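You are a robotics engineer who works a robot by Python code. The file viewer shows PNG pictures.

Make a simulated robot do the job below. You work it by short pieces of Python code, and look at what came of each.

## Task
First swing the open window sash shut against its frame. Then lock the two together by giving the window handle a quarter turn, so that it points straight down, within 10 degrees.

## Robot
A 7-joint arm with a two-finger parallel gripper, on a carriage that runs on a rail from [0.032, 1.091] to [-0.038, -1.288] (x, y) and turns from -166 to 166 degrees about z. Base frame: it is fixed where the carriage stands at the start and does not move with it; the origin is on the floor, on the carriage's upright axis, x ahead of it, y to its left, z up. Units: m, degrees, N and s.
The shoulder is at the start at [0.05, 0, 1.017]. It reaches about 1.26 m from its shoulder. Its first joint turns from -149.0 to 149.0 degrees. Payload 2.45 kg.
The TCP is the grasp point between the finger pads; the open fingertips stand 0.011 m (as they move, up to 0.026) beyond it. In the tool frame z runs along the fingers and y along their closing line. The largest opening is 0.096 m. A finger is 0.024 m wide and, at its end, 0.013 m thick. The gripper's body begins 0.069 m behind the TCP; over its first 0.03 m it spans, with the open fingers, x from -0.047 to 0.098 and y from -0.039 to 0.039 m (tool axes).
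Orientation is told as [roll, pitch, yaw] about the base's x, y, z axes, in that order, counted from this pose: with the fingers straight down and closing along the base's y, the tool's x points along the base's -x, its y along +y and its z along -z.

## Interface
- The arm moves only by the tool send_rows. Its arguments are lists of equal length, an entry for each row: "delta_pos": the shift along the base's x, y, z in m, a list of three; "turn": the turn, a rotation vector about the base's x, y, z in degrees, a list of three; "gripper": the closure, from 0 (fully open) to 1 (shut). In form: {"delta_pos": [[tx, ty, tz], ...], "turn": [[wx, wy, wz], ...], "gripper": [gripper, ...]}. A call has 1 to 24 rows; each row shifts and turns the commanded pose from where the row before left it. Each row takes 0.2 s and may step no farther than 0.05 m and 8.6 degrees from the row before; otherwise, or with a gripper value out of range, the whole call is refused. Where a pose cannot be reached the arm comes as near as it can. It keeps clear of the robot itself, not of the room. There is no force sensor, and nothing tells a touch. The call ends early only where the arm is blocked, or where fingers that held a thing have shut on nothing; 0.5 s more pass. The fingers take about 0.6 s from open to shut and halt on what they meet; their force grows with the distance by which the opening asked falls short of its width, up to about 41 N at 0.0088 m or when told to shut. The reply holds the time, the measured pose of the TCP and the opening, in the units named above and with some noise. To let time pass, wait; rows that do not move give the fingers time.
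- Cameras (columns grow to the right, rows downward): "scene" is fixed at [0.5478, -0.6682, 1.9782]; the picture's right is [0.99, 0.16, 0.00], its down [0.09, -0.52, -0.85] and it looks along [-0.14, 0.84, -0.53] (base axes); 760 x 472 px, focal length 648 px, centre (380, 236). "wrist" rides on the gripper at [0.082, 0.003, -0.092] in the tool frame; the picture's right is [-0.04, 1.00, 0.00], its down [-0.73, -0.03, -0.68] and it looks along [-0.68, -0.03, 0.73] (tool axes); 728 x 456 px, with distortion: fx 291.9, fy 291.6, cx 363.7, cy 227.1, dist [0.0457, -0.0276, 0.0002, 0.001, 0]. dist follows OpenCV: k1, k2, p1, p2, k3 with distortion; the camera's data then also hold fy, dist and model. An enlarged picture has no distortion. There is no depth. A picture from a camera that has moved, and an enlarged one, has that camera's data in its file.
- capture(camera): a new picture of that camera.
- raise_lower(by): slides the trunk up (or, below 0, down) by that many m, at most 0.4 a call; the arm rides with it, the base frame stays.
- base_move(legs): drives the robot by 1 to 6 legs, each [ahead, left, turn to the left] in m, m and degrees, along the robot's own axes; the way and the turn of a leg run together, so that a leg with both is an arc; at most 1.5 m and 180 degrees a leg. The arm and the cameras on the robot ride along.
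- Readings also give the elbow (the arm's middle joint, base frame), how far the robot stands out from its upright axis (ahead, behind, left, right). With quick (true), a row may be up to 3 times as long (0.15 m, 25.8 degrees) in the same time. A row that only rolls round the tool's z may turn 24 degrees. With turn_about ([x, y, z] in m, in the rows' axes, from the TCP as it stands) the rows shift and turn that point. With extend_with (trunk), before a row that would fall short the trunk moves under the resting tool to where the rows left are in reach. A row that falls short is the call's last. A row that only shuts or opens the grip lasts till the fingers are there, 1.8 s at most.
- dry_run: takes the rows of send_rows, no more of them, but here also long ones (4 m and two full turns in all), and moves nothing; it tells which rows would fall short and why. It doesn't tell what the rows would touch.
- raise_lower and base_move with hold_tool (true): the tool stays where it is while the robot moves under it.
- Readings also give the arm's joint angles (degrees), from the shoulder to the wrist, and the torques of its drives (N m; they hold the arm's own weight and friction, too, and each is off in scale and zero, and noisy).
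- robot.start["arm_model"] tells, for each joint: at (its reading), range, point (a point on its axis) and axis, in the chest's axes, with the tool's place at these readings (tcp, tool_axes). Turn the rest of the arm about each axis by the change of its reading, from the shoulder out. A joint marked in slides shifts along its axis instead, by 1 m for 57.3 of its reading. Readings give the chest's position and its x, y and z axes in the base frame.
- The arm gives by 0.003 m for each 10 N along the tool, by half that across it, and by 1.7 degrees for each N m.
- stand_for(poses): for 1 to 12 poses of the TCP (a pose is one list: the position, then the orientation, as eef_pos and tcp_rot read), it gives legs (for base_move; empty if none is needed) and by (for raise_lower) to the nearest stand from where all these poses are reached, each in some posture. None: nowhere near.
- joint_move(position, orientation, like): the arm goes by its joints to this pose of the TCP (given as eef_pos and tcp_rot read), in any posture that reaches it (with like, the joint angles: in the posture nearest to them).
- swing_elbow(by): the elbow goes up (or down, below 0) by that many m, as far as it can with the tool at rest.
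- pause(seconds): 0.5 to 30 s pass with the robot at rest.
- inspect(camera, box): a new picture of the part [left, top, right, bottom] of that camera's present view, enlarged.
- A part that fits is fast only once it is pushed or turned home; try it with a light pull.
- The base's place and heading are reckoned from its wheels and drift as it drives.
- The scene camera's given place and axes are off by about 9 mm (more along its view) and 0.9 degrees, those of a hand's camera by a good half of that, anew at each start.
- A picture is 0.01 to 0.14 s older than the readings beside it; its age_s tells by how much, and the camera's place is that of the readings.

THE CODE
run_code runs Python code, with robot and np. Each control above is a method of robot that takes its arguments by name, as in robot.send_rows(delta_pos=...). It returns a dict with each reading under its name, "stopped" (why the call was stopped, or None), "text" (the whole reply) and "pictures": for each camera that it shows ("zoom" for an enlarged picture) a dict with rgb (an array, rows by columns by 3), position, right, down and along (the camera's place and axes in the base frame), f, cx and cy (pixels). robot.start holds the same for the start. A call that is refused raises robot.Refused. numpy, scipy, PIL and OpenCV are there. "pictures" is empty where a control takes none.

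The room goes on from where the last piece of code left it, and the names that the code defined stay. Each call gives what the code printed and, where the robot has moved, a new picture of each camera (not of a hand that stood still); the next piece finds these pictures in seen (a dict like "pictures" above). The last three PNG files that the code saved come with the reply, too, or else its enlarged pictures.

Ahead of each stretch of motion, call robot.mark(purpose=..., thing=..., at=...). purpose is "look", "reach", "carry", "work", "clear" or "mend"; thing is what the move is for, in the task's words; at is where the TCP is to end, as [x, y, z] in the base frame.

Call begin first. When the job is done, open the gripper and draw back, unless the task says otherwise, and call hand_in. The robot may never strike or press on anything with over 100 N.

Request:
begin()

```text
The code runs in /workdir/runs/start0.
t: 0.0
eef_pos: [0.7126, 0.2211, 1.1263]
tcp_rot: [0.0, 0.0, 0.0]
width: 0.096
joint angles: [-18.5, 115.1, 8.8, 8.9, 0.0, -115.1, 18.5]
joint torques: [-1.78, 25.67, 20.1, 9.23, -0.16, 0.32, 0.35]
elbow: [0.6239, 0.1938, 1.302]
trunk travel left (down, up): [-0.522, 0.188]
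robot x, y, heading: [-0.0013, 0.0007, 0.2]
stands out: [0.758, 0.267, 1.305, 1.501]
chest position: [0.0005, -0.0007, 1.0157]
chest axes: [[1.0, 0.0, 0.0], [0.0, 1.0, 0.0], [0.0, 0.0, 1.0]]
at 0 s; pictures: scene, wrist
```

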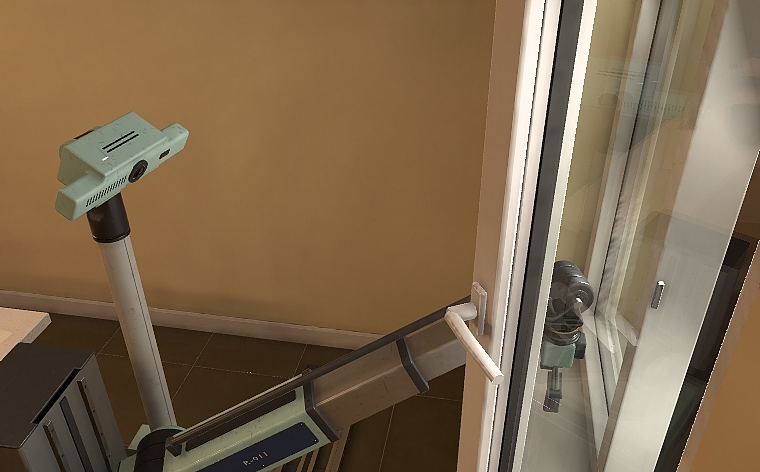

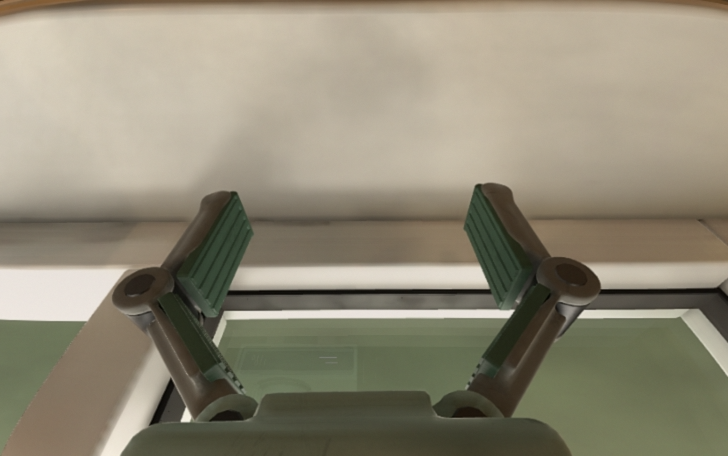

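```python
s=robot.start
for k,v in s.items():
    if k not in ('pictures',): print(k, v)
for c,p in s['pictures'].items():
    print(c,{k:(v if k!='rgb' else v.shape) for k,v in p.items()})
print([m for m in dir(robot) if not m.startswith('_')])
from PIL import Image
Image.fromarray(s['pictures']['scene']['rgb']).resize((1520,944),Image.LANCZOS).save('scene.png')
```

```text
stopped None
text t: 0.0
eef_pos: [0.7126, 0.2211, 1.1263]
tcp_rot: [0.0, 0.0, 0.0]
width: 0.096
joint angles: [-18.5, 115.1, 8.8, 8.9, 0.0, -115.1, 18.5]
joint torques: [-1.78, 25.67, 20.1, 9.23, -0.16, 0.32, 0.35]
elbow: [0.6239, 0.1938, 1.302]
trunk travel left (down, up): [-0.522, 0.188]
robot x, y, heading: [-0.0013, 0.0007, 0.2]
stands out: [0.758, 0.267, 1.305, 1.501]
chest position: [0.0005, -0.0007, 1.0157]
chest axes: [[1.0, 0.0, 0.0], [0.0, 1.0, 0.0], [0.0, 0.0, 1.0]]
t 0.0
eef_pos [0.7126, 0.2211, 1.1263]
tcp_rot [0.0, 0.0, 0.0]
width 0.096
joint angles [-18.5, 115.1, 8.8, 8.9, 0.0, -115.1, 18.5]
joint torques [-1.78, 25.67, 20.1, 9.23, -0.16, 0.32, 0.35]
elbow [0.6239, 0.1938, 1.302]
trunk travel left (down, up) [-0.522, 0.188]
robot x, y, heading [-0.0013, 0.0007, 0.2]
stands out [0.758, 0.267, 1.305, 1.501]
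chest position [0.0005, -0.0007, 1.0157]
chest axes [[1.0, 0.0, 0.0], [0.0, 1.0, 0.0], [0.0, 0.0, 1.0]]
arm_model {'at': [-18.54, 115.09, 8.82, 8.95, 0.0, -115.09, 18.54], 'range': [[-147.0, 147.0], [38.0, 138.0], [0.0, 17.0], [0.0, 17.0], [-164.0, 164.0], [-115.0, 115.0], [-172.0, 172.0]], 'point': [[0.05, 0.0, -0.13], [0.05, 0.0, 0.0], [0.4742, 0.1422, 0.2095], [0.6255, 0.1929, 0.2842], [0.6255, 0.1929, 0.2842], [0.7113, 0.2217, 0.3266], [0.7113, 0.2217, 0.2616]], 'axis': [[0.0, 0.0, -1.0], [0.3179, -0.9481, 0.0], [0.8587, 0.2879, 0.4241], [0.8587, 0.2879, 0.4241], [0.8587, 0.2879, 0.4241], [0.3179, -0.9481, 0.0], [0.0, 0.0, -1.0]], 'slides': [False, False, True, True, False, False, False], 'tcp': [0.7113, 0.2217, 0.11], 'tool_axes': [[-1.0, 0.0, 0.0], [0.0, 1.0, 0.0], [0.0, 0.0, -1.0]]}
scene {'position': array([ 0.5478, -0.6682,  1.9782]), 'right': array([0.987, 0.161, 0.   ]), 'down': array([ 0.0854, -0.5235, -0.8477]), 'along': array([-0.1365,  0.8367, -0.5304]), 'f': 648.4, 'cx': 380.0, 'cy': 236.0, 'age_s': 0.035, 'rgb': (472, 760, 3)}
wrist {'position': array([0.6302, 0.2246, 1.2189]), 'right': array([4.030e-02, 9.992e-01, 5.000e-04]), 'down': array([ 0.7329, -0.0299,  0.6796]), 'along': array([ 0.6791, -0.027 , -0.7335]), 'f': 291.9, 'cx': 363.7, 'cy': 227.1, 'fy': 291.6, 'dist': array([ 0.0457, -0.0276,  0.0002,  0.001 ,  0.    ]), 'model': 'radial', 'age_s': 0.045, 'rgb': (456, 728, 3)}
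['Refused', 'start']
at 0 s; pictures: scene.png
```

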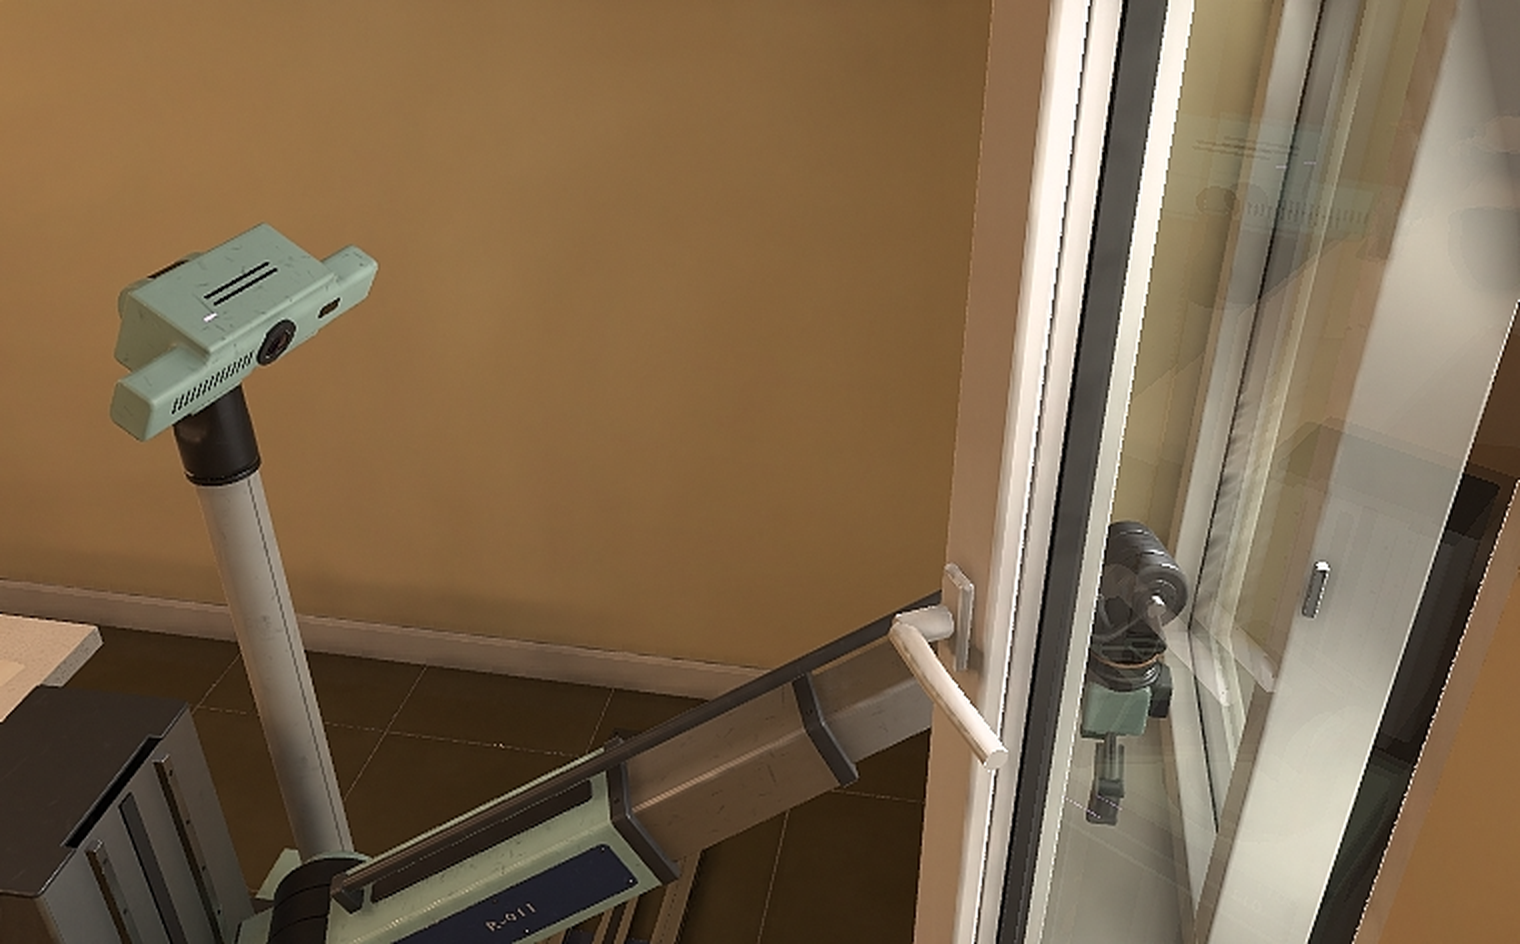

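```python
z1=robot.inspect(camera='scene',box=[420,260,560,400])['pictures']['zoom']
z2=robot.inspect(camera='scene',box=[520,200,760,472])['pictures']['zoom']
z3=robot.inspect(camera='scene',box=[460,0,760,240])['pictures']['zoom']
for z in (z1,z2,z3): print({k:(v if k!='rgb' else v.shape) for k,v in z.items()})
```

```text
{'position': array([ 0.5478, -0.6682,  1.9782]), 'right': array([0.987, 0.161, 0.   ]), 'down': array([ 0.0854, -0.5235, -0.8477]), 'along': array([-0.1365,  0.8367, -0.5304]), 'f': 2186.1, 'cx': 9.1, 'cy': -80.9, 'age_s': 0.035, 'rgb': (472, 760, 3)}
{'position': array([ 0.5478, -0.6682,  1.9782]), 'right': array([0.987, 0.161, 0.   ]), 'down': array([ 0.0854, -0.5235, -0.8477]), 'along': array([-0.1365,  0.8367, -0.5304]), 'f': 1125.2, 'cx': 100.6, 'cy': 62.5, 'age_s': 0.035, 'rgb': (472, 760, 3)}
{'position': array([ 0.5478, -0.6682,  1.9782]), 'right': array([0.987, 0.161, 0.   ]), 'down': array([ 0.0854, -0.5235, -0.8477]), 'along': array([-0.1365,  0.8367, -0.5304]), 'f': 1275.2, 'cx': 12.7, 'cy': 464.1, 'age_s': 0.035, 'rgb': (472, 760, 3)}
at 0 s; pictures: 002_zoom.png, 003_zoom.png, 004_zoom.png
```

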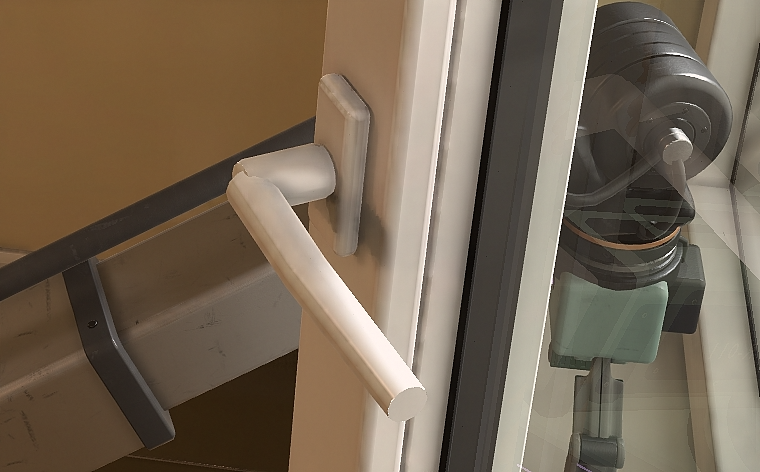

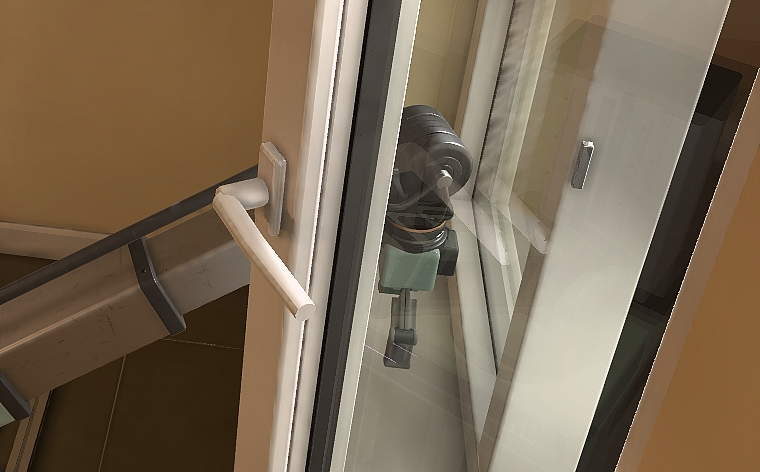

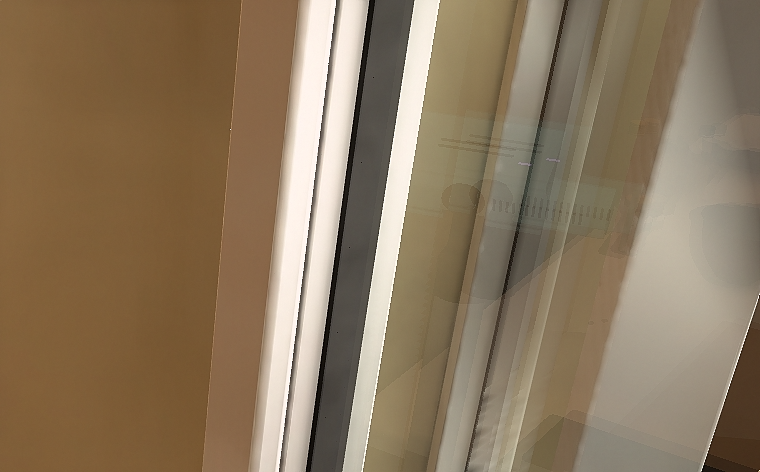

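```python
import cv2
from scipy.spatial.transform import Rotation as Rot
np.set_printoptions(precision=4,suppress=True)
def ray(p,u,v):
    if 'dist' in p:
        K=np.array([[p['f'],0,p['cx']],[0,p['fy'],p['cy']],[0,0,1]])
        x,y=cv2.undistortPoints(np.array([[[u,v]]],float),K,np.array(p['dist'])).ravel()
    else:
        x=(u-p['cx'])/p['f'];y=(v-p['cy'])/p['f']
    d=x*np.array(p['right'])+y*np.array(p['down'])+np.array(p['along'])
    return np.array(p['position']),d/np.linalg.norm(d)
def proj(p,X):
    X=np.atleast_2d(X)-p['position']
    c=np.stack([X@p['right'],X@p['down'],X@p['along']],1)
    if 'dist' in p:
        K=np.array([[p['f'],0,p['cx']],[0,p['fy'],p['cy']],[0,0,1]])
        return cv2.projectPoints(c,np.zeros(3),np.zeros(3),K,np.array(p['dist']))[0].reshape(-1,2)
    return np.stack([p['cx']+p['f']*c[:,0]/c[:,2],p['cy']+p['f']*c[:,1]/c[:,2]],1)
def hit(p,u,v,ax,val):
    o,d=ray(p,u,v);return o+d*(val-o[ax])/d[ax]
S0=s['pictures']['scene'];W0=s['pictures']['wrist']
for z in (1.4,1.45,1.5,1.55,1.6):
    a=hit(z1,245,180,2,z);b=hit(z1,407,404,2,z)
    print(z,a,b,np.linalg.norm(a-b),np.degrees(np.arctan2(b[0]-a[0],a[1]-b[1])),'diam',38/z1['f']*((b-z1['position'])@z1['along']),'keeper',hit(S0,658,295,2,z), 'base',hit(z1,322,168,2,z))
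print(proj(S0,s['eef_pos']))
K=np.array([[W0['f'],0,W0['cx']],[0,W0['fy'],W0['cy']],[0,0,1]])
und=cv2.undistort(W0['rgb'],K,W0['dist'])
Image.fromarray(und[::-1,::-1]).resize((1456,912),Image.LANCZOS).save('w.png')
for z in (0.9,0.95,1.0,1.05):
    print(z,[hit(W0,u,v,2,z) for u,v in [(0,12),(727,8),(5,221),(700,218)]])
```

```text
1.4 [0.5297 0.0565 1.4   ] [ 0.5978 -0.0647  1.4   ] 0.1390104863273571 29.33306683686265 diam 0.013989814620529839 keeper [0.828  0.1485 1.4   ] base [0.5612 0.0698 1.4   ]
1.45 [ 0.5312 -0.0062  1.45  ] [ 0.5934 -0.1169  1.45  ] 0.12698951725719487 29.333066836862663 diam 0.012780041650923314 keeper [0.8038 0.0778 1.45  ] base [0.56   0.0059 1.45  ]
1.5 [ 0.5328 -0.0688  1.5   ] [ 0.5891 -0.1691  1.5   ] 0.11496854818703249 29.333066836862663 diam 0.011570268681316791 keeper [0.7796 0.0072 1.5   ] base [ 0.5589 -0.0579  1.5   ]
1.55 [ 0.5344 -0.1315  1.55  ] [ 0.5848 -0.2213  1.55  ] 0.10294757911687016 29.333066836862642 diam 0.010360495711710266 keeper [ 0.7553 -0.0634  1.55  ] base [ 0.5577 -0.1217  1.55  ]
1.6 [ 0.5359 -0.1942  1.6   ] [ 0.5805 -0.2734  1.6   ] 0.09092661004670774 29.333066836862656 diam 0.00915072274210374 keeper [ 0.7311 -0.134   1.6   ] base [ 0.5565 -0.1855  1.6   ]
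[[548.9946 385.5697]]
0.9 [array([ 0.6456, -0.1068,  0.9   ]), array([0.6705, 0.5488, 0.9   ]), array([ 0.8919, -0.3084,  0.9   ]), array([0.9271, 0.6925, 0.9   ])]
0.95 [array([ 0.6432, -0.0548,  0.95  ]), array([0.6641, 0.498 , 0.95  ]), array([ 0.8509, -0.2248,  0.95  ]), array([0.8806, 0.6192, 0.95  ])]
1.0 [array([ 0.6408, -0.0029,  1.    ]), array([0.6578, 0.4472, 1.    ]), array([ 0.8098, -0.1413,  1.    ]), array([0.834 , 0.5458, 1.    ])]
1.05 [array([0.6384, 0.0491, 1.05  ]), array([0.6515, 0.3963, 1.05  ]), array([ 0.7688, -0.0577,  1.05  ]), array([0.7875, 0.4724, 1.05  ])]
at 0 s; pictures: w.png
```

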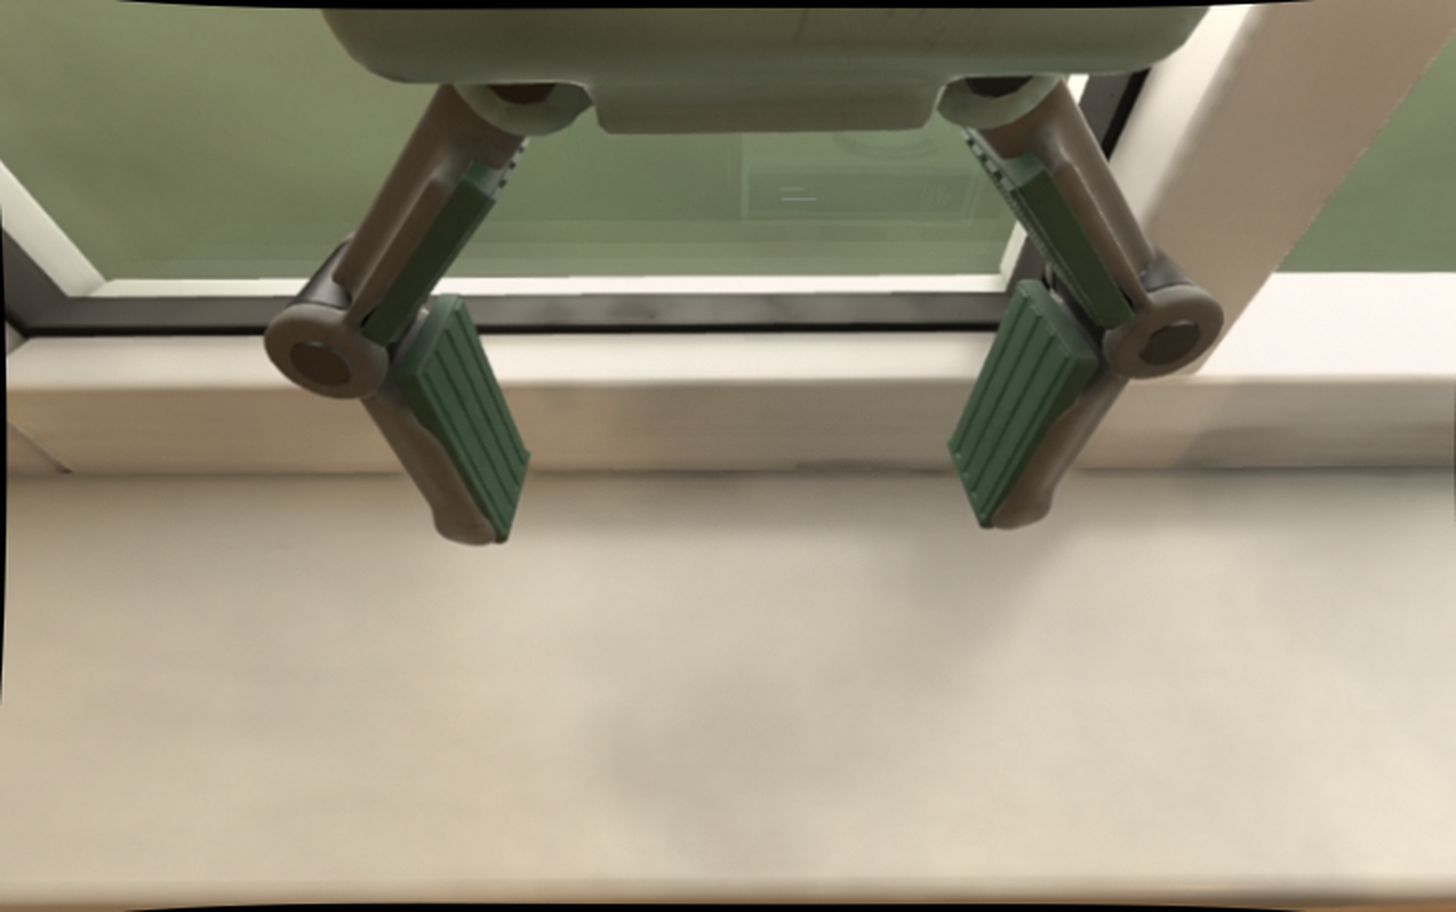

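```python
def cross2(r1,r2):
    (o1,d1),(o2,d2)=r1,r2
    t=np.linalg.solve(np.stack([d1[:2],-d2[:2]],1),(o2-o1)[:2]);return o1[:2]+t[0]*d1[:2]
za=robot.inspect(camera='scene',box=[560,300,760,472])['pictures']['zoom']
zb=robot.inspect(camera='wrist',box=[0,200,240,456])['pictures']['zoom']
zc=robot.inspect(camera='scene',box=[600,250,720,340])['pictures']['zoom']
for uv in [(712,75),(670,245),(610,430)]:
    for w in [(88,321),(5,440)]:
        print(cross2(ray(S0,*uv),ray(W0,*w)))
for uv in [(496,0),(458,470)]:
    o,d=ray(S0,*uv);print([hit(S0,*uv,1,y) for y in (0,0.05,0.1,0.15)])
```

```text
[0.7864 0.0519]
[0.7859 0.0502]
[0.7907 0.0472]
[0.7901 0.0454]
[0.7827 0.056 ]
[0.7822 0.0543]
[array([0.5535, 0.    , 1.8378]), array([0.5539, 0.05  , 1.8273]), array([0.5543, 0.1   , 1.8168]), array([0.5548, 0.15  , 1.8063])]
[array([0.5609, 0.    , 1.1405]), array([0.5619, 0.05  , 1.0779]), array([0.5628, 0.1   , 1.0152]), array([0.5638, 0.15  , 0.9525])]
at 0 s; pictures: 005_zoom.png, 006_zoom.png, 007_zoom.png
```

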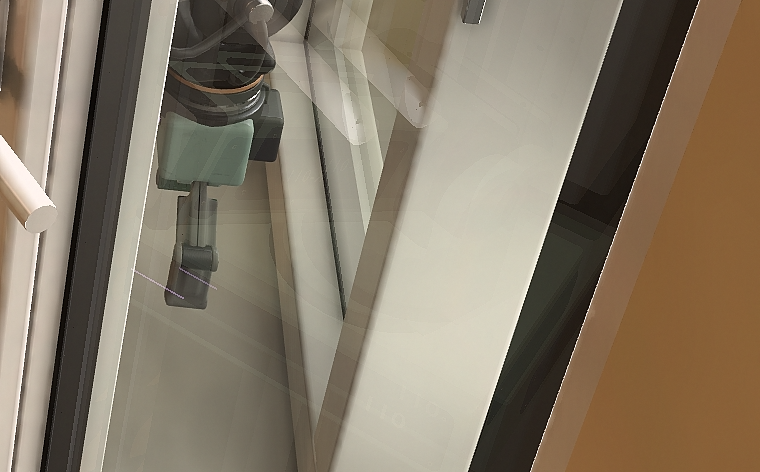

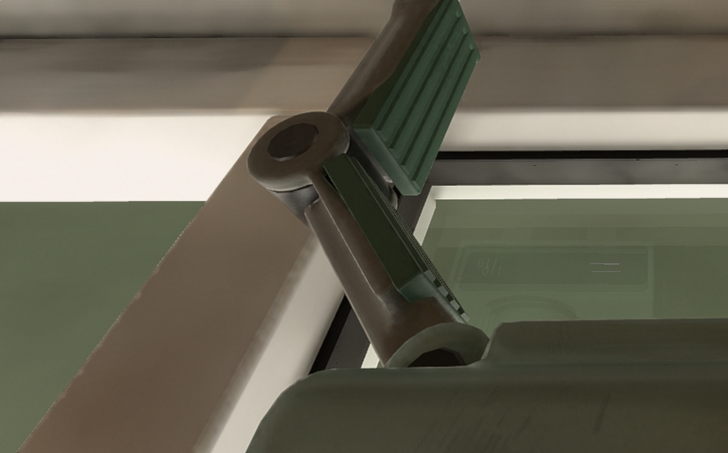

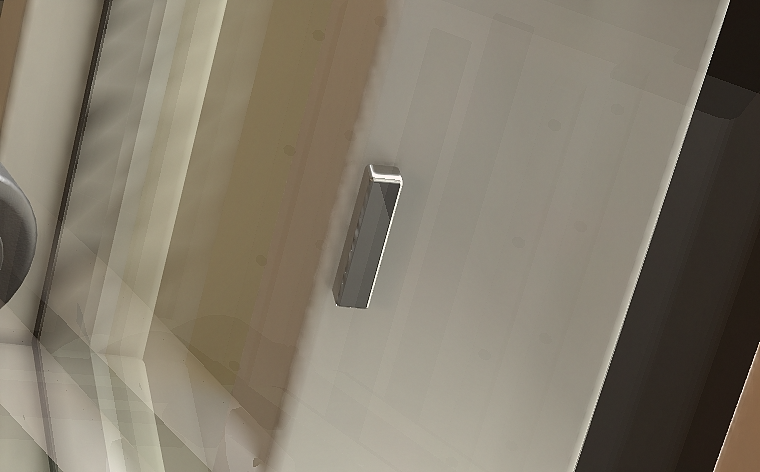

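```python
from scipy.optimize import least_squares
AM=s['arm_model']
R0=np.array([[-1,0,0],[0,1,0],[0,0,-1.]])
def Rof(rpy): return Rot.from_euler('xyz',rpy,degrees=True).as_matrix()@R0
def rpyof(R): return Rot.from_matrix(R@R0.T).as_euler('xyz',degrees=True)
def fk(q,chest):
    T=np.eye(4);pts=[]
    for i in range(7):
        a=np.array(AM['axis'][i]);a=a/np.linalg.norm(a);p=np.array(AM['point'][i]);d=q[i]-AM['at'][i]
        M=np.eye(4)
        if AM['slides'][i]: M[:3,3]=a*d/57.3
        else:
            r=Rot.from_rotvec(a*np.radians(d)).as_matrix();M[:3,:3]=r;M[:3,3]=p-r@p
        T=T@M;pts.append(T[:3,:3]@p+T[:3,3]+chest)
    return T[:3,:3]@AM['tcp']+T[:3,3]+chest,T[:3,:3]@np.array(AM['tool_axes']).T,np.array(pts)
def ik(p,R,chest,q0):
    def f(q):
        P,Q,_=fk(q,chest)
        return np.r_[(P-p)*100,Rot.from_matrix(Q@R.T).as_rotvec()*20,(q[2]-q[3])*.1]
    return least_squares(f,q0).x
def toolR(yaw):
    n=np.array([np.cos(np.radians(yaw)),np.sin(np.radians(yaw)),0]);x=np.array([n[1],-n[0],0]);return np.stack([x,np.cross(n,x),n],1)
Rg=toolR(29.3);print(rpyof(Rg))
hub=np.array([0.532,-0.031,1.47]);G=hub+0.068*Rg[:,0]
for up in (0.08,0.1,0.12):
    ch=np.array([0.0005,-0.0007,1.0157+up])
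    for back in (0.1,0.08,0):
        print(up,back,ik(G-back*Rg[:,2],Rg,ch,[40,135,1,1,-60,-70,0]))
print(G)
```

```text
[-90.    0.  119.3]
0.08 0.1 [  45.6792  137.6022    1.3406    1.3406   78.7935  -79.9377 -131.4014]
0.08 0.08 [  42.4922  137.1285    1.4515    1.4515   76.4484  -77.7279 -131.4012]
0.08 0 [  30.9593  134.5571    2.1033    2.1033   68.158   -69.3019 -131.4005]
0.1 0.1 [  45.683   136.0404    0.9227    0.9227 -100.9271   79.6448   47.0381]
0.1 0.08 [  42.4955  135.5653    1.0368    1.0368 -103.2127   77.3727   47.0382]
0.1 0 [  30.9593  132.9855    1.7068    1.7068   68.7187  -68.7243 -132.9659]
0.12 0.1 [  45.6831  134.3762    0.516     0.516  -100.6236   79.3337   45.3753]
0.12 0.08 [  42.4956  133.9012    0.6335    0.6335 -102.8438   76.9976   45.3755]
0.12 0 [  30.9593  131.3293    1.3222    1.3222   69.3301  -68.1314 -134.6288]
[ 0.5653 -0.0903  1.47  ]
at 0 s; pictures: none, as the robot has not moved
```

```python
ch=np.array([0.0005,-0.0007,1.1157])
qa=np.array(AM['at']);qa[5]=-114.9
qb=ik(G-0.085*Rg[:,2],Rg,ch,[42,135,1,1,76,-77,-133]);print(qb)
def sm(t,a,b):
    x=np.clip((t-a)/(b-a),0,1);return x*x*(3-2*x)
def eo(t,a,b):
    x=np.clip((t-a)/(b-a),0,1);return 1-(1-x)**2
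def qpath(t):
    w=np.array([sm(t,0.1,1),sm(t,0.02,0.7),eo(t,0,0.45),eo(t,0,0.45),sm(t,0.2,0.95),sm(t,-0.05,1),sm(t,0.2,1)])
    w[5]=(w[5]-sm(0,-0.05,1))/(1-sm(0,-0.05,1))
    return qa+(qb-qa)*w
def dsash(P,edge=np.array([0.548,0.005]),yaw=29.3):
    n=np.array([np.cos(np.radians(yaw)),np.sin(np.radians(yaw))]);u=np.array([n[1],-n[0]])
    a=(P[:2]-edge)@u;b=(P[:2]-edge)@n
    return np.hypot(max(0,-a,a-0.45),max(0,-b,b-0.075))
def dlever(P):
    t=np.clip((P-hub)@Rg[:,0],0,0.125);return np.linalg.norm(P-hub-t*Rg[:,0])
def spheres(q,ch):
    P,R,pts=fk(q,ch);L=[]
    for l,r in [((0,.055,.005),.015),((0,-.055,.005),.015),((0,.06,-.04),.02),((0,-.06,-.04),.02),((0,0,-.1),.06),((.075,0,-.095),.035),((0,0,-.16),.05),((0,0,-.216),.06)]: L.append((P+R@np.array(l),r))
    for f in np.linspace(.3,.9,5): L.append((pts[1]+(pts[5]-pts[1])*f,.06))
    return L
for t in np.linspace(0,1,26):
    q=qpath(t);P,R,_=fk(q,ch)
    print(round(t,2),q.round(0),P.round(3),R[:,2].round(2),round(min(dsash(c)-r for c,r in spheres(q,ch)),3),round(min(dlever(c)-r for c,r in spheres(q,ch)),3))
```

```text
[  43.2789  135.6836    1.0062    1.0062   77.3483  -77.9288 -132.9666]
0.0 [ -19.  115.    9.    9.    0. -115.   19.] [0.712 0.221 1.226] [ 0.  0. -1.] 0.081 0.165
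0.04 [ -19.  115.    7.    8.    0. -114.   19.] [0.674 0.208 1.207] [ 0.01  0.   -1.  ] 0.085 0.164
0.08 [ -19.  116.    6.    6.    0. -114.   19.] [0.64  0.197 1.193] [ 0.03  0.01 -1.  ] 0.078 0.166
0.12 [ -18.  116.    5.    5.    0. -113.   19.] [0.611 0.186 1.184] [ 0.06  0.02 -1.  ] 0.064 0.158
0.16 [ -18.  117.    4.    4.    0. -111.   19.] [0.588 0.171 1.18 ] [ 0.1   0.03 -0.99] 0.055 0.147
0.2 [ -16.  119.    3.    3.    0. -110.   19.] [0.571 0.153 1.18 ] [ 0.15  0.04 -0.99] 0.048 0.13
0.24 [ -15.  120.    3.    3.    1. -108.   17.] [0.558 0.133 1.183] [ 0.2   0.06 -0.98] 0.037 0.11
0.28 [ -12.  122.    2.    2.    2. -106.   14.] [0.549 0.115 1.189] [ 0.25  0.1  -0.96] 0.026 0.09
0.32 [  -9.  124.    2.    2.    5. -105.    9.] [0.543 0.099 1.198] [ 0.31  0.14 -0.94] 0.012 0.073
0.36 [  -6.  125.    1.    1.    9. -103.    3.] [0.539 0.084 1.211] [ 0.36  0.19 -0.91] -0.001 0.06
0.4 [  -3.  127.    1.    1.   14. -100.   -5.] [0.539 0.071 1.228] [ 0.42  0.25 -0.87] -0.009 0.051
0.44 [  1. 129.   1.   1.  19. -98. -14.] [0.54  0.057 1.249] [ 0.48  0.31 -0.82] -0.015 0.048
0.48 [  5. 131.   1.   1.  24. -96. -24.] [0.542 0.043 1.274] [ 0.54  0.36 -0.76] -0.015 0.052
0.52 [  9. 132.   1.   1.  30. -94. -35.] [0.543 0.029 1.299] [ 0.6   0.41 -0.69] -0.015 0.055
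0.56 [ 13. 133.   1.   1.  36. -92. -46.] [0.541 0.014 1.324] [ 0.65  0.45 -0.61] -0.015 0.042
0.6 [ 17. 134.   1.   1.  43. -90. -57.] [ 0.538 -0.001  1.349] [ 0.7   0.49 -0.53] -0.015 0.035
0.64 [ 22. 135.   1.   1.  49. -88. -69.] [ 0.534 -0.017  1.372] [ 0.73  0.52 -0.44] -0.014 0.032
0.68 [ 25. 136.   1.   1.  54. -86. -80.] [ 0.529 -0.033  1.392] [ 0.76  0.54 -0.36] -0.002 0.014
0.72 [ 29. 136.   1.   1.  60. -84. -90.] [ 0.524 -0.05   1.41 ] [ 0.79  0.55 -0.28] 0.013 0.006
0.76 [  32.  136.    1.    1.   65.  -83. -100.] [ 0.518 -0.067  1.426] [ 0.81  0.55 -0.2 ] 0.03 -0.002
0.8 [  35.  136.    1.    1.   69.  -81. -109.] [ 0.511 -0.083  1.44 ] [ 0.83  0.55 -0.14] 0.047 0.021
0.84 [  38.  136.    1.    1.   73.  -80. -117.] [ 0.504 -0.097  1.452] [ 0.84  0.54 -0.08] 0.063 0.043
0.88 [  40.  136.    1.    1.   75.  -79. -124.] [ 0.498 -0.11   1.461] [ 0.85  0.53 -0.04] 0.077 0.061
0.92 [  42.  136.    1.    1.   77.  -79. -129.] [ 0.494 -0.121  1.467] [ 0.86  0.51 -0.01] 0.088 0.073
0.96 [  43.  136.    1.    1.   77.  -78. -132.] [ 0.492 -0.129  1.47 ] [ 0.87  0.5  -0.  ] 0.094 0.08
1.0 [  43.  136.    1.    1.   77.  -78. -133.] [ 0.491 -0.132  1.47 ] [0.87 0.49 0.  ] 0.097 0.082
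at 0 s; pictures: none, as the robot has not moved
```

```python
from scipy.special import comb
lo=np.array([r[0] for r in AM['range']]);hi=np.array([r[1] for r in AM['range']])
mar=np.array([2,1.5,.3,.3,3,0.0,3])
def bez(C,ts):
    n=len(C)-1;return np.array([[comb(n,k)*t**k*(1-t)**(n-k) for k in range(n+1)] for t in ts])@C
ts=np.linspace(0,1,19)
def cost(x):
    C=np.vstack([qa,np.insert(x.reshape(-1,6),2,x.reshape(-1,6)[:,2],axis=1),qb]);Q=bez(C,ts);r=[]
    F=[fk(q,ch) for q in Q]
    for i in range(1,len(Q)):
        r+=list((F[i][0]-F[i-1][0])*30);r+=list(Rot.from_matrix(F[i][1]@F[i-1][1].T).as_rotvec()*10)
        r+=[300*max(0,0.065-(min(dsash(c),dlever(c)-.01)-rr)) for c,rr in spheres(Q[i],ch)]
        r+=list(np.maximum(0,lo+mar-Q[i])*10)+list(np.maximum(0,Q[i]-hi+mar)*10)
    return np.array(r)
x0=np.array([[-25,125,2,0,-114,15],[-20,138,0,20,-112,0],[10,137,0,45,-110,-50],[35,136,1,70,-100,-110]],float).ravel()
sol=least_squares(cost,x0,max_nfev=25)
x=sol.x;C=np.vstack([qa,np.insert(x.reshape(-1,6),2,x.reshape(-1,6)[:,2],axis=1),qb])
Q=bez(C,np.linspace(0,1,23));pr=None
for i,q in enumerate(Q):
    P,R,_=fk(q,ch)
    print(i,q.round(1),P.round(3),R[:,2].round(2),round(min(dsash(c)-r for c,r in spheres(q,ch)),3),round(min(dlever(c)-r for c,r in spheres(q,ch)),3), None if pr is None else (round(np.linalg.norm(P-pr[0]),3),round(np.degrees(Rot.from_matrix(R@pr[1].T).magnitude()),1)))
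    pr=(P,R)
# wrist camera model
Rt0=Rof(s['tcp_rot'])
camT={k:Rt0.T@W0[k] for k in ('right','down','along')};camP=Rt0.T@(W0['position']-s['eef_pos'])
def wcam(P,R):
    d={k:W0[k] for k in ('f','fy','cx','cy','dist')};d.update({k:R@v for k,v in camT.items()});d['position']=P+R@camP;return d
for i,q in enumerate(Q):
    P,R,_=fk(q,ch);print(i,proj(wcam(P,R),[[.76,-.38,1.06],[.55,0,1.06],hub,[.79,.05,1.47]]).round(0).tolist())
```

```text
0 [ -18.5  115.1    8.8    9.     0.  -114.9   18.5] [0.712 0.221 1.226] [ 0.  0. -1.] 0.081 0.165 None
1 [ -18.8  116.6    7.8    7.9   -0.1 -112.4   11.6] [0.687 0.216 1.228] [ 0.07  0.02 -1.  ] 0.088 0.158 (np.float64(0.026), np.float64(8.3))
2 [ -18.7  118.8    6.8    6.9    0.7 -110.5    4.9] [0.658 0.208 1.237] [ 0.13  0.06 -0.99] 0.081 0.15 (np.float64(0.031), np.float64(8.0))
3 [ -18.3  121.3    5.8    5.8    2.4 -109.2   -1.6] [0.629 0.2   1.248] [ 0.19  0.1  -0.98] 0.078 0.136 (np.float64(0.033), np.float64(7.9))
4 [ -17.5  123.9    4.8    4.9    5.  -108.5   -8.1] [0.598 0.191 1.259] [ 0.23  0.16 -0.96] 0.07 0.119 (np.float64(0.033), np.float64(7.8))
5 [ -16.3  126.4    4.     4.     8.4 -108.3  -14.6] [0.568 0.182 1.268] [ 0.25  0.22 -0.94] 0.065 0.107 (np.float64(0.032), np.float64(7.8))
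6 [ -14.6  128.8    3.2    3.2   12.5 -108.5  -21.4] [0.54  0.172 1.274] [ 0.27  0.28 -0.92] 0.065 0.091 (np.float64(0.031), np.float64(7.9))
7 [ -12.3  130.9    2.5    2.5   17.3 -109.2  -28.4] [0.514 0.162 1.279] [ 0.27  0.35 -0.9 ] 0.065 0.082 (np.float64(0.028), np.float64(8.0))
8 [  -9.5  132.6    1.9    1.9   22.6 -110.1  -35.6] [0.491 0.152 1.283] [ 0.27  0.41 -0.87] 0.07 0.077 (np.float64(0.026), np.float64(8.1))
9 [  -6.   134.     1.4    1.4   28.3 -111.1  -43. ] [0.471 0.14  1.286] [ 0.26  0.47 -0.84] 0.075 0.077 (np.float64(0.023), np.float64(8.1))
10 [  -2.   135.1    1.     1.    34.2 -112.3  -50.6] [0.454 0.126 1.29 ] [ 0.26  0.53 -0.81] 0.074 0.08 (np.float64(0.022), np.float64(8.0))
11 [   2.5  135.8    0.6    0.7   40.3 -113.4  -58.3] [0.441 0.111 1.294] [ 0.25  0.58 -0.77] 0.071 0.086 (np.float64(0.021), np.float64(7.8))
12 [   7.6  136.2    0.4    0.4   46.2 -114.3  -66.1] [0.432 0.092 1.3  ] [ 0.26  0.63 -0.73] 0.067 0.096 (np.float64(0.022), np.float64(7.6))
13 [  13.1  136.5    0.3    0.3   52.  -114.9  -74. ] [0.426 0.071 1.308] [ 0.27  0.67 -0.69] 0.064 0.106 (np.float64(0.023), np.float64(7.4))
14 [  18.9  136.5    0.3    0.3   57.4 -115.   -81.8] [0.423 0.046 1.317] [ 0.31  0.7  -0.64] 0.064 0.106 (np.float64(0.026), np.float64(7.3))
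15 [  24.8  136.5    0.3    0.3   62.3 -114.5  -89.4] [0.422 0.02  1.329] [ 0.36  0.72 -0.59] 0.064 0.095 (np.float64(0.029), np.float64(7.4))
16 [  30.6  136.4    0.4    0.4   66.6 -113.2  -96.9] [ 0.423 -0.009  1.343] [ 0.42  0.73 -0.54] 0.065 0.085 (np.float64(0.032), np.float64(7.6))
17 [  36.1  136.3    0.5    0.5   70.3 -110.9 -104. ] [ 0.426 -0.039  1.358] [ 0.5   0.72 -0.48] 0.076 0.084 (np.float64(0.034), np.float64(8.1))
18 [  40.8  136.2    0.7    0.7   73.2 -107.5 -110.8] [ 0.431 -0.068  1.376] [ 0.59  0.7  -0.41] 0.091 0.075 (np.float64(0.035), np.float64(8.6))
19 [  44.4  136.1    0.8    0.8   75.3 -102.7 -117.1] [ 0.439 -0.095  1.396] [ 0.68  0.66 -0.33] 0.103 0.076 (np.float64(0.035), np.float64(9.0))
20 [  46.4  136.1    0.9    0.9   76.7  -96.3 -122.9] [ 0.451 -0.118  1.419] [ 0.76  0.6  -0.24] 0.11 0.079 (np.float64(0.034), np.float64(9.4))
21 [  46.2  135.9    1.     1.    77.3  -88.1 -128.2] [ 0.468 -0.131  1.444] [ 0.83  0.54 -0.13] 0.109 0.081 (np.float64(0.033), np.float64(9.6))
22 [  43.3  135.7    1.     1.    77.3  -77.9 -133. ] [ 0.491 -0.132  1.47 ] [0.87 0.49 0.  ] 0.097 0.082 (np.float64(0.035), np.float64(9.6))
0 [[-51.0, 184.0], [142.0, 5.0], [788.0, 162.0], [70133266780.0, -94387229568.0]]
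1 [[189.0, 197.0], [263.0, 114.0], [749.0, 131.0], [1955428.0, -2722319.0]]
2 [[1039.0, 384.0], [305.0, 153.0], [728.0, 93.0], [39064.0, -53369.0]]
3 [[4252.0, 1353.0], [281.0, 113.0], [723.0, 48.0], [3930.0, -4476.0]]
4 [[21520.0, 7464.0], [248.0, 57.0], [728.0, -5.0], [883.0, -399.0]]
5 [[225786.0, 88496.0], [232.0, 23.0], [723.0, -48.0], [338.0, 258.0]]
6 [[32271209.0, 14219805.0], [241.0, 29.0], [632.0, -9.0], [194.0, 389.0]]
7 [[-81242843.0, -40035717.0], [282.0, 91.0], [162.0, 425.0], [161.0, 393.0]]
8 [[-177747.0, -98166.0], [380.0, 252.0], [-1978.0, 2630.0], [197.0, 343.0]]
9 [[-8896.0, -5560.0], [571.0, 606.0], [-13674.0, 14870.0], [317.0, 255.0]]
10 [[-380.0, -308.0], [880.0, 1290.0], [-133620.0, 137364.0], [540.0, 146.0]]
11 [[570.0, 399.0], [1210.0, 2303.0], [-10587827.0, 10211078.0], [819.0, 65.0]]
12 [[674.0, 540.0], [1255.0, 3092.0], [173058481.0, -149702830.0], [982.0, 75.0]]
13 [[644.0, 581.0], [868.0, 2770.0], [124584.0, -90414.0], [847.0, 166.0]]
14 [[592.0, 608.0], [457.0, 1524.0], [3991.0, -1828.0], [473.0, 228.0]]
15 [[535.0, 639.0], [351.0, 441.0], [105.0, 328.0], [126.0, 189.0]]
16 [[468.0, 666.0], [432.0, -59.0], [-63.0, 313.0], [-33.0, 95.0]]
17 [[389.0, 604.0], [535.0, -178.0], [28.0, 230.0], [-28.0, 15.0]]
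18 [[408.0, -162.0], [611.0, -144.0], [124.0, 181.0], [53.0, -23.0]]
19 [[2694.0, -7707.0], [662.0, -66.0], [205.0, 163.0], [149.0, -24.0]]
20 [[61846.0, -121398.0], [703.0, 19.0], [269.0, 167.0], [234.0, -4.0]]
21 [[1586765.0, -2049590.0], [748.0, 105.0], [322.0, 185.0], [304.0, 24.0]]
22 [[2219009.0, -1942200.0], [804.0, 195.0], [367.0, 214.0], [364.0, 52.0]]
at 0 s; pictures: none, as the robot has not moved
```

```python
def toolL(yaw,roll=0):
    n=np.array([np.cos(np.radians(yaw)),np.sin(np.radians(yaw)),0]);x=np.array([-n[1],n[0],0]);R=np.stack([x,np.cross(n,x),n],1)
    return Rot.from_rotvec(n*np.radians(roll)).as_matrix()@R
RgL=toolL(29.3);U=Rg[:,0];N=Rg[:,2]
poses=[(G-0.09*N,RgL),(G,RgL),(np.array([0.735,-0.04,1.47]),toolL(-2)),(np.array([0.735,0.03,1.40]),toolL(-2,90)),(np.array([0.65,0.03,1.40]),toolL(-2,90))]
for by in (0.15,0.2,0.25):
    c2=np.array([0.0005+0.03*by,by,1.0157]);q=np.array([50,133,4,4,80,-80,40.])
    for P,R in poses:
        q=ik(P,R,c2,q);print(by,q.round(1))
r=robot.stand_for(poses=[list(map(float,np.r_[P,rpyof(R)])) for P,R in poses]);print(r['text'])
```

```text
0.15 [ 58.1 134.7   5.3   5.3  88.2 -88.1  44.7]
0.15 [ 47.1 133.9   5.6   5.6  80.5 -80.3  44.7]
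0.15 [ 21.5 132.4   6.1   6.1  27.7 -45.8  69.9]
0.15 [ 13.6 128.9   4.4   4.4  18.2 -40.3 166. ]
0.15 [ 16.5 134.2   2.6   2.6  20.4 -46.1 165.5]
0.2 [ 61.3 132.1   6.2   6.2  90.4 -90.4  42.1]
0.2 [ 51.1 131.7   6.4   6.4  83.6 -82.8  42.1]
0.2 [ 26.7 131.3   6.5   6.5  34.9 -47.   64.6]
0.2 [ 19.4 128.1   4.7   4.7  26.9 -41.3 159.2]
0.2 [ 23.3 133.1   2.9   2.9  29.7 -47.1 158.8]
0.25 [ 63.9 129.8   7.2   7.2  92.1 -92.5  39.8]
0.25 [ 54.5 129.6   7.2   7.2  86.  -85.2  39.8]
0.25 [ 31.5 130.1   7.    7.   41.3 -48.2  59.6]
0.25 [ 24.8 127.1   5.1   5.1  34.8 -42.7 153. ]
0.25 [ 29.5 131.7   3.4   3.4  38.  -48.5 152.6]
solution.py:74: UserWarning: Gimbal lock detected. Setting third angle to zero since it is not possible to uniquely determine all angles.
legs: []
by: 0.1
at 0 s; pictures: scene, wrist
```

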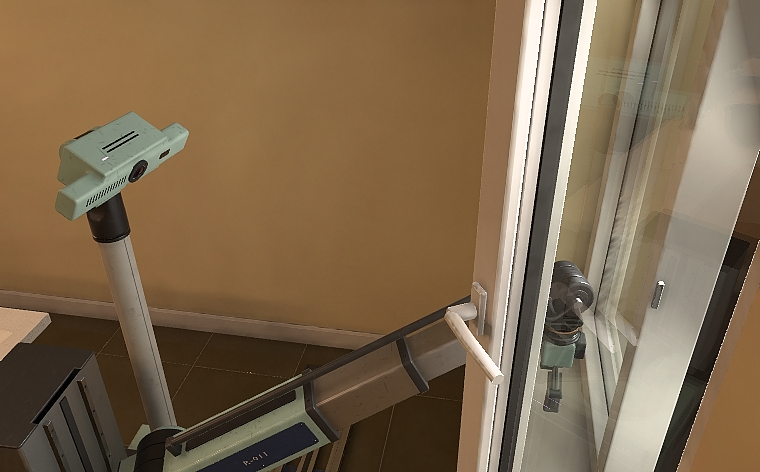

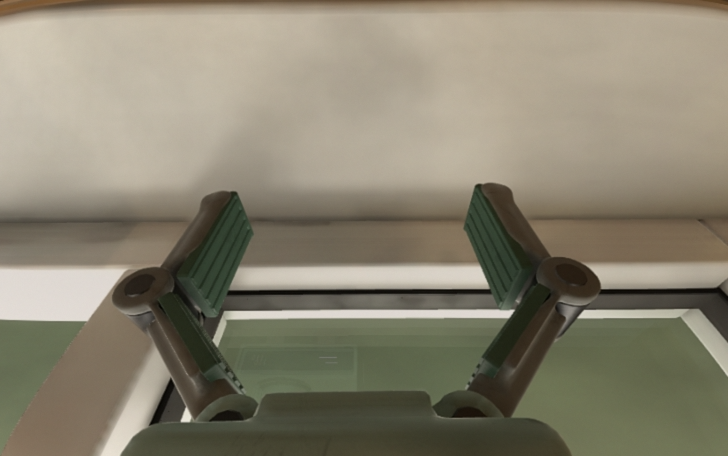

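```python
Pa=np.array(s['eef_pos']);Pb=G-0.09*N
rvb=Rot.from_matrix(RgL@R0.T).as_rotvec();print(np.degrees(np.linalg.norm(rvb)))
def sph(P,R,sh):
    L=[(P+R@np.array(l),r) for l,r in [((0,.055,.005),.015),((0,-.055,.005),.015),((0,.06,-.04),.02),((0,-.06,-.04),.02),((0,0,-.1),.06),((.075,0,-.095),.04),((0,0,-.16),.05),((0,0,-.216),.06)]]
    W=P-0.2166*R[:,2]
    return L+[(sh+(W-sh)*f,.06) for f in np.linspace(.3,.9,5)]
NR=22;IM=9
ts=np.linspace(0,1,NR+1)
shA=np.array([0.0505,0,1.0157]);shB=np.array([0.057,0.21,1.0157])
def lim(P,R,sh):
    a=P-0.2166*R[:,2]-sh;l=np.linalg.norm(a);return np.degrees(np.arcsin(a[2]/l)),l,np.degrees(np.arccos(a@R[:,2]/l))
def path(x):
    X=bez(np.vstack([np.r_[Pa,0,0,0],x.reshape(-1,6),np.r_[Pb,rvb]]),ts)
    return [(v[:3],Rot.from_rotvec(v[3:]).as_matrix()@R0) for v in X]
def cost(x):
    F=path(x);r=[]
    for i in range(1,len(F)):
        r+=list((F[i][0]-F[i-1][0])*30)+list(Rot.from_matrix(F[i][1]@F[i-1][1].T).as_rotvec()*10)
        for sh in ([shA] if i<IM else [shB] if i>IM else [shA,(shA+shB)/2,shB]):
            r+=[300*max(0,0.07-(min(dsash(c),dlever(c))-rr)) for c,rr in sph(*F[i],sh)]
            e,l,a=lim(*F[i],sh);r+=[5*max(0,e-46),500*max(0,0.475-l),5*max(0,a-113.5)]
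    return np.array(r)
x0=np.array([np.r_[[.5,.25,1.15],rvb*.25],np.r_[[.35,.15,1.2],rvb*.5],np.r_[[.38,-.1,1.4],rvb*.75]]).ravel()
F=path(least_squares(cost,x0,max_nfev=60).x)
for i,(P,R) in enumerate(F):
    sh=shA if i<=IM else shB
    c=wcam(P,R);c.pop('dist')
    print(i,P.round(3),R[:,2].round(2),np.round(lim(P,R,sh),2),round(min(dsash(c_)-r for c_,r in sph(P,R,sh)),3),round(np.linalg.norm(P-F[i-1][0]),3),round(np.degrees(Rot.from_matrix(R@F[i-1][1].T).magnitude()),1),proj(c,[[.76,-.38,1.06],[.55,0,1.06],hub,[.79,.05,1.47]]).round(0).astype(int).tolist())
```

```text
104.79188223267404
0 [0.713 0.221 1.126] [ 0.  0. -1.] [ 25.11   0.77 115.11] 0.081 0.544 104.8 [[-427, 234], [-612, -458], [674, 100], [1054, -978]]
1 [0.686 0.218 1.137] [ 0.06  0.05 -1.  ] [ 27.2    0.74 113.21] 0.084 0.029 5.0 [[-352, 288], [-442, -229], [694, 19], [1725, -2913]]
2 [0.661 0.214 1.148] [ 0.11  0.1  -0.99] [ 29.31   0.71 111.23] 0.076 0.027 5.0 [[-285, 330], [-319, -78], [717, -84], [-2457, 9127]]
3 [0.637 0.211 1.158] [ 0.17  0.15 -0.97] [ 31.44   0.68 109.2 ] 0.076 0.026 5.1 [[-224, 363], [-224, 25], [745, -222], [-65, 2235]]
4 [0.615 0.206 1.168] [ 0.23  0.2  -0.95] [ 33.63   0.65 107.17] 0.07 0.025 5.1 [[-169, 388], [-148, 96], [783, -425], [228, 1386]]
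5 [0.593 0.2   1.179] [ 0.29  0.25 -0.93] [ 35.88   0.62 105.19] 0.071 0.025 5.1 [[-118, 406], [-84, 144], [843, -772], [344, 1043]]
6 [0.573 0.192 1.189] [ 0.34  0.3  -0.89] [ 38.2    0.59 103.32] 0.071 0.024 5.1 [[-71, 418], [-31, 176], [973, -1555], [408, 849]]
7 [0.553 0.181 1.2  ] [ 0.39  0.34 -0.85] [ 40.6    0.57 101.6 ] 0.07 0.025 5.1 [[-29, 425], [14, 195], [1628, -5555], [448, 720]]
8 [0.535 0.169 1.212] [ 0.44  0.38 -0.81] [ 43.05   0.54 100.08] 0.076 0.025 5.1 [[10, 427], [51, 204], [-171, 5429], [475, 624]]
9 [0.519 0.153 1.224] [ 0.49  0.42 -0.76] [45.53  0.52 98.8 ] 0.072 0.026 5.0 [[44, 426], [81, 205], [384, 2016], [493, 548]]
10 [0.504 0.135 1.238] [ 0.54  0.46 -0.71] [ 45.21   0.53 108.46] 0.07 0.027 5.0 [[74, 421], [105, 200], [499, 1276], [505, 484]]
11 [0.49  0.115 1.252] [ 0.58  0.49 -0.65] [ 45.82   0.53 108.33] 0.071 0.028 5.0 [[100, 414], [122, 189], [546, 938], [513, 428]]
12 [0.478 0.092 1.267] [ 0.62  0.51 -0.59] [ 46.     0.53 108.23] 0.077 0.03 4.9 [[122, 405], [132, 175], [568, 734], [516, 378]]
13 [0.468 0.067 1.283] [ 0.66  0.53 -0.53] [ 45.78   0.53 108.07] 0.078 0.031 4.8 [[139, 394], [135, 157], [577, 593], [516, 332]]
14 [0.46  0.041 1.3  ] [ 0.69  0.55 -0.47] [ 45.23   0.54 107.75] 0.08 0.032 4.8 [[152, 383], [131, 137], [578, 484], [512, 289]]
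15 [0.453 0.014 1.318] [ 0.72  0.56 -0.41] [ 44.48   0.56 107.18] 0.076 0.033 4.7 [[161, 371], [119, 115], [573, 396], [505, 249]]
16 [ 0.45  -0.013  1.337] [ 0.75  0.57 -0.35] [ 43.63   0.57 106.29] 0.073 0.034 4.6 [[165, 360], [98, 92], [561, 320], [495, 211]]
17 [ 0.448 -0.04   1.357] [ 0.77  0.57 -0.28] [ 42.81   0.59 105.  ] 0.078 0.034 4.5 [[166, 350], [66, 69], [545, 253], [482, 176]]
18 [ 0.45  -0.065  1.378] [ 0.79  0.56 -0.22] [ 42.1    0.61 103.25] 0.089 0.033 4.5 [[162, 342], [23, 45], [523, 193], [465, 142]]
19 [ 0.454 -0.089  1.4  ] [ 0.82  0.55 -0.16] [ 41.58   0.63 101.01] 0.1 0.032 4.4 [[154, 336], [-36, 23], [495, 137], [445, 110]]
20 [ 0.461 -0.109  1.423] [ 0.84  0.54 -0.11] [41.31  0.65 98.23] 0.106 0.031 4.3 [[143, 334], [-115, 4], [460, 86], [422, 81]]
21 [ 0.472 -0.124  1.446] [ 0.85  0.52 -0.05] [41.32  0.67 94.86] 0.107 0.03 4.3 [[128, 336], [-222, -9], [415, 39], [394, 54]]
22 [ 0.487 -0.134  1.47 ] [0.87 0.49 0.  ] [41.65  0.68 90.86] 0.102 0.03 4.2 [[111, 345], [-367, -12], [358, -3], [363, 31]]
at 0 s; pictures: none, as the robot has not moved
```

```python
import warnings;warnings.filterwarnings('ignore')
cmd=[Pa.copy(),R0.copy()]
def rows(poses,grip):
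    P,R=cmd;dp=[];tr=[]
    for p,r in poses:
        dp.append([float(v) for v in p-P]);tr.append([float(v) for v in np.degrees(Rot.from_matrix(r@R.T).as_rotvec())]);P,R=p,r
    g=[float(grip)]*len(poses) if np.isscalar(grip) else [float(v) for v in grip]
    return dict(delta_pos=dp,turn=tr,gripper=g)
def go(poses,grip):
    r=robot.send_rows(**rows(poses,grip));cmd[:]=[poses[-1][0].copy(),poses[-1][1].copy()]
    print(r['text']);print('err',np.array(r['eef_pos'])-cmd[0],np.degrees(Rot.from_matrix(Rof(r['tcp_rot'])@cmd[1].T).as_rotvec()));return r
d=robot.dry_run(**rows(F[1:IM+1],0));print(d['text'])
```

```text
every row is in reach
at 0 s; pictures: scene, wrist
```

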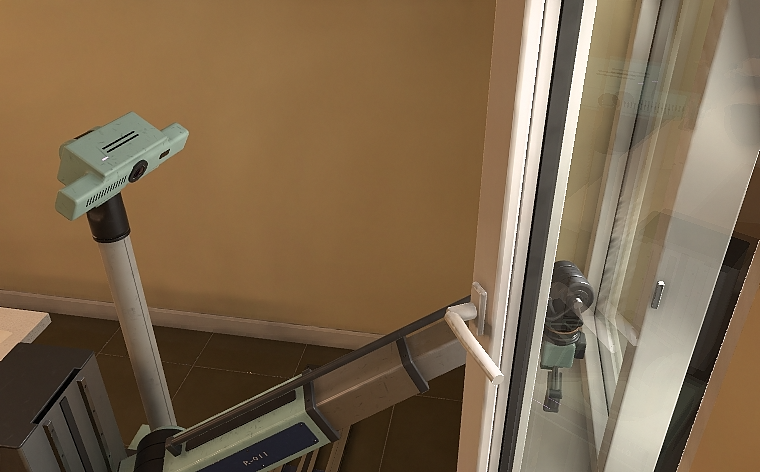

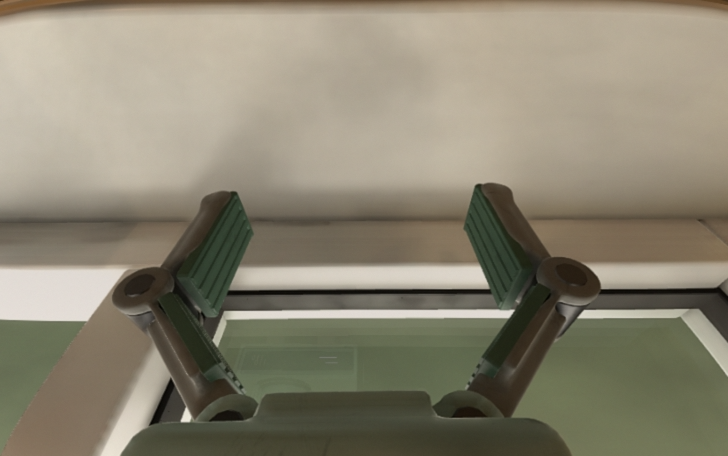

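```python
robot.mark(purpose='reach',thing='window handle',at=[float(v) for v in F[IM][0]])
r1=go(F[1:IM+1],0)
print(r1['pictures'].keys())
```

```text
t: 2.3
eef_pos: [0.5164, 0.1547, 1.2264]
tcp_rot: [36.8, -17.8, -27.0]
width: 0.096
joint angles: [-9.9, 135.6, 1.8, 1.9, 19.6, -99.0, 40.6]
joint torques: [-1.75, 15.7, 31.32, 17.93, 0.27, 1.15, 0.52]
elbow: [0.3429, 0.0498, 1.3179]
joints allow a turn about the tool's z of: [130.0, -210.0]
trunk travel left (down, up): [-0.522, 0.188]
robot x, y, heading: [-0.0013, 0.0007, 0.2]
stands out: [0.545, 0.267, 1.305, 1.501]
chest position: [0.0005, -0.0007, 1.0157]
chest axes: [[1.0, 0.0, 0.0], [0.0, 1.0, 0.0], [0.0, 0.0, 1.0]]
err [-0.0023  0.0016  0.002 ] [-0.0711  0.0715  0.2914]
dict_keys([])
at 2 s; pictures: scene, wrist
```

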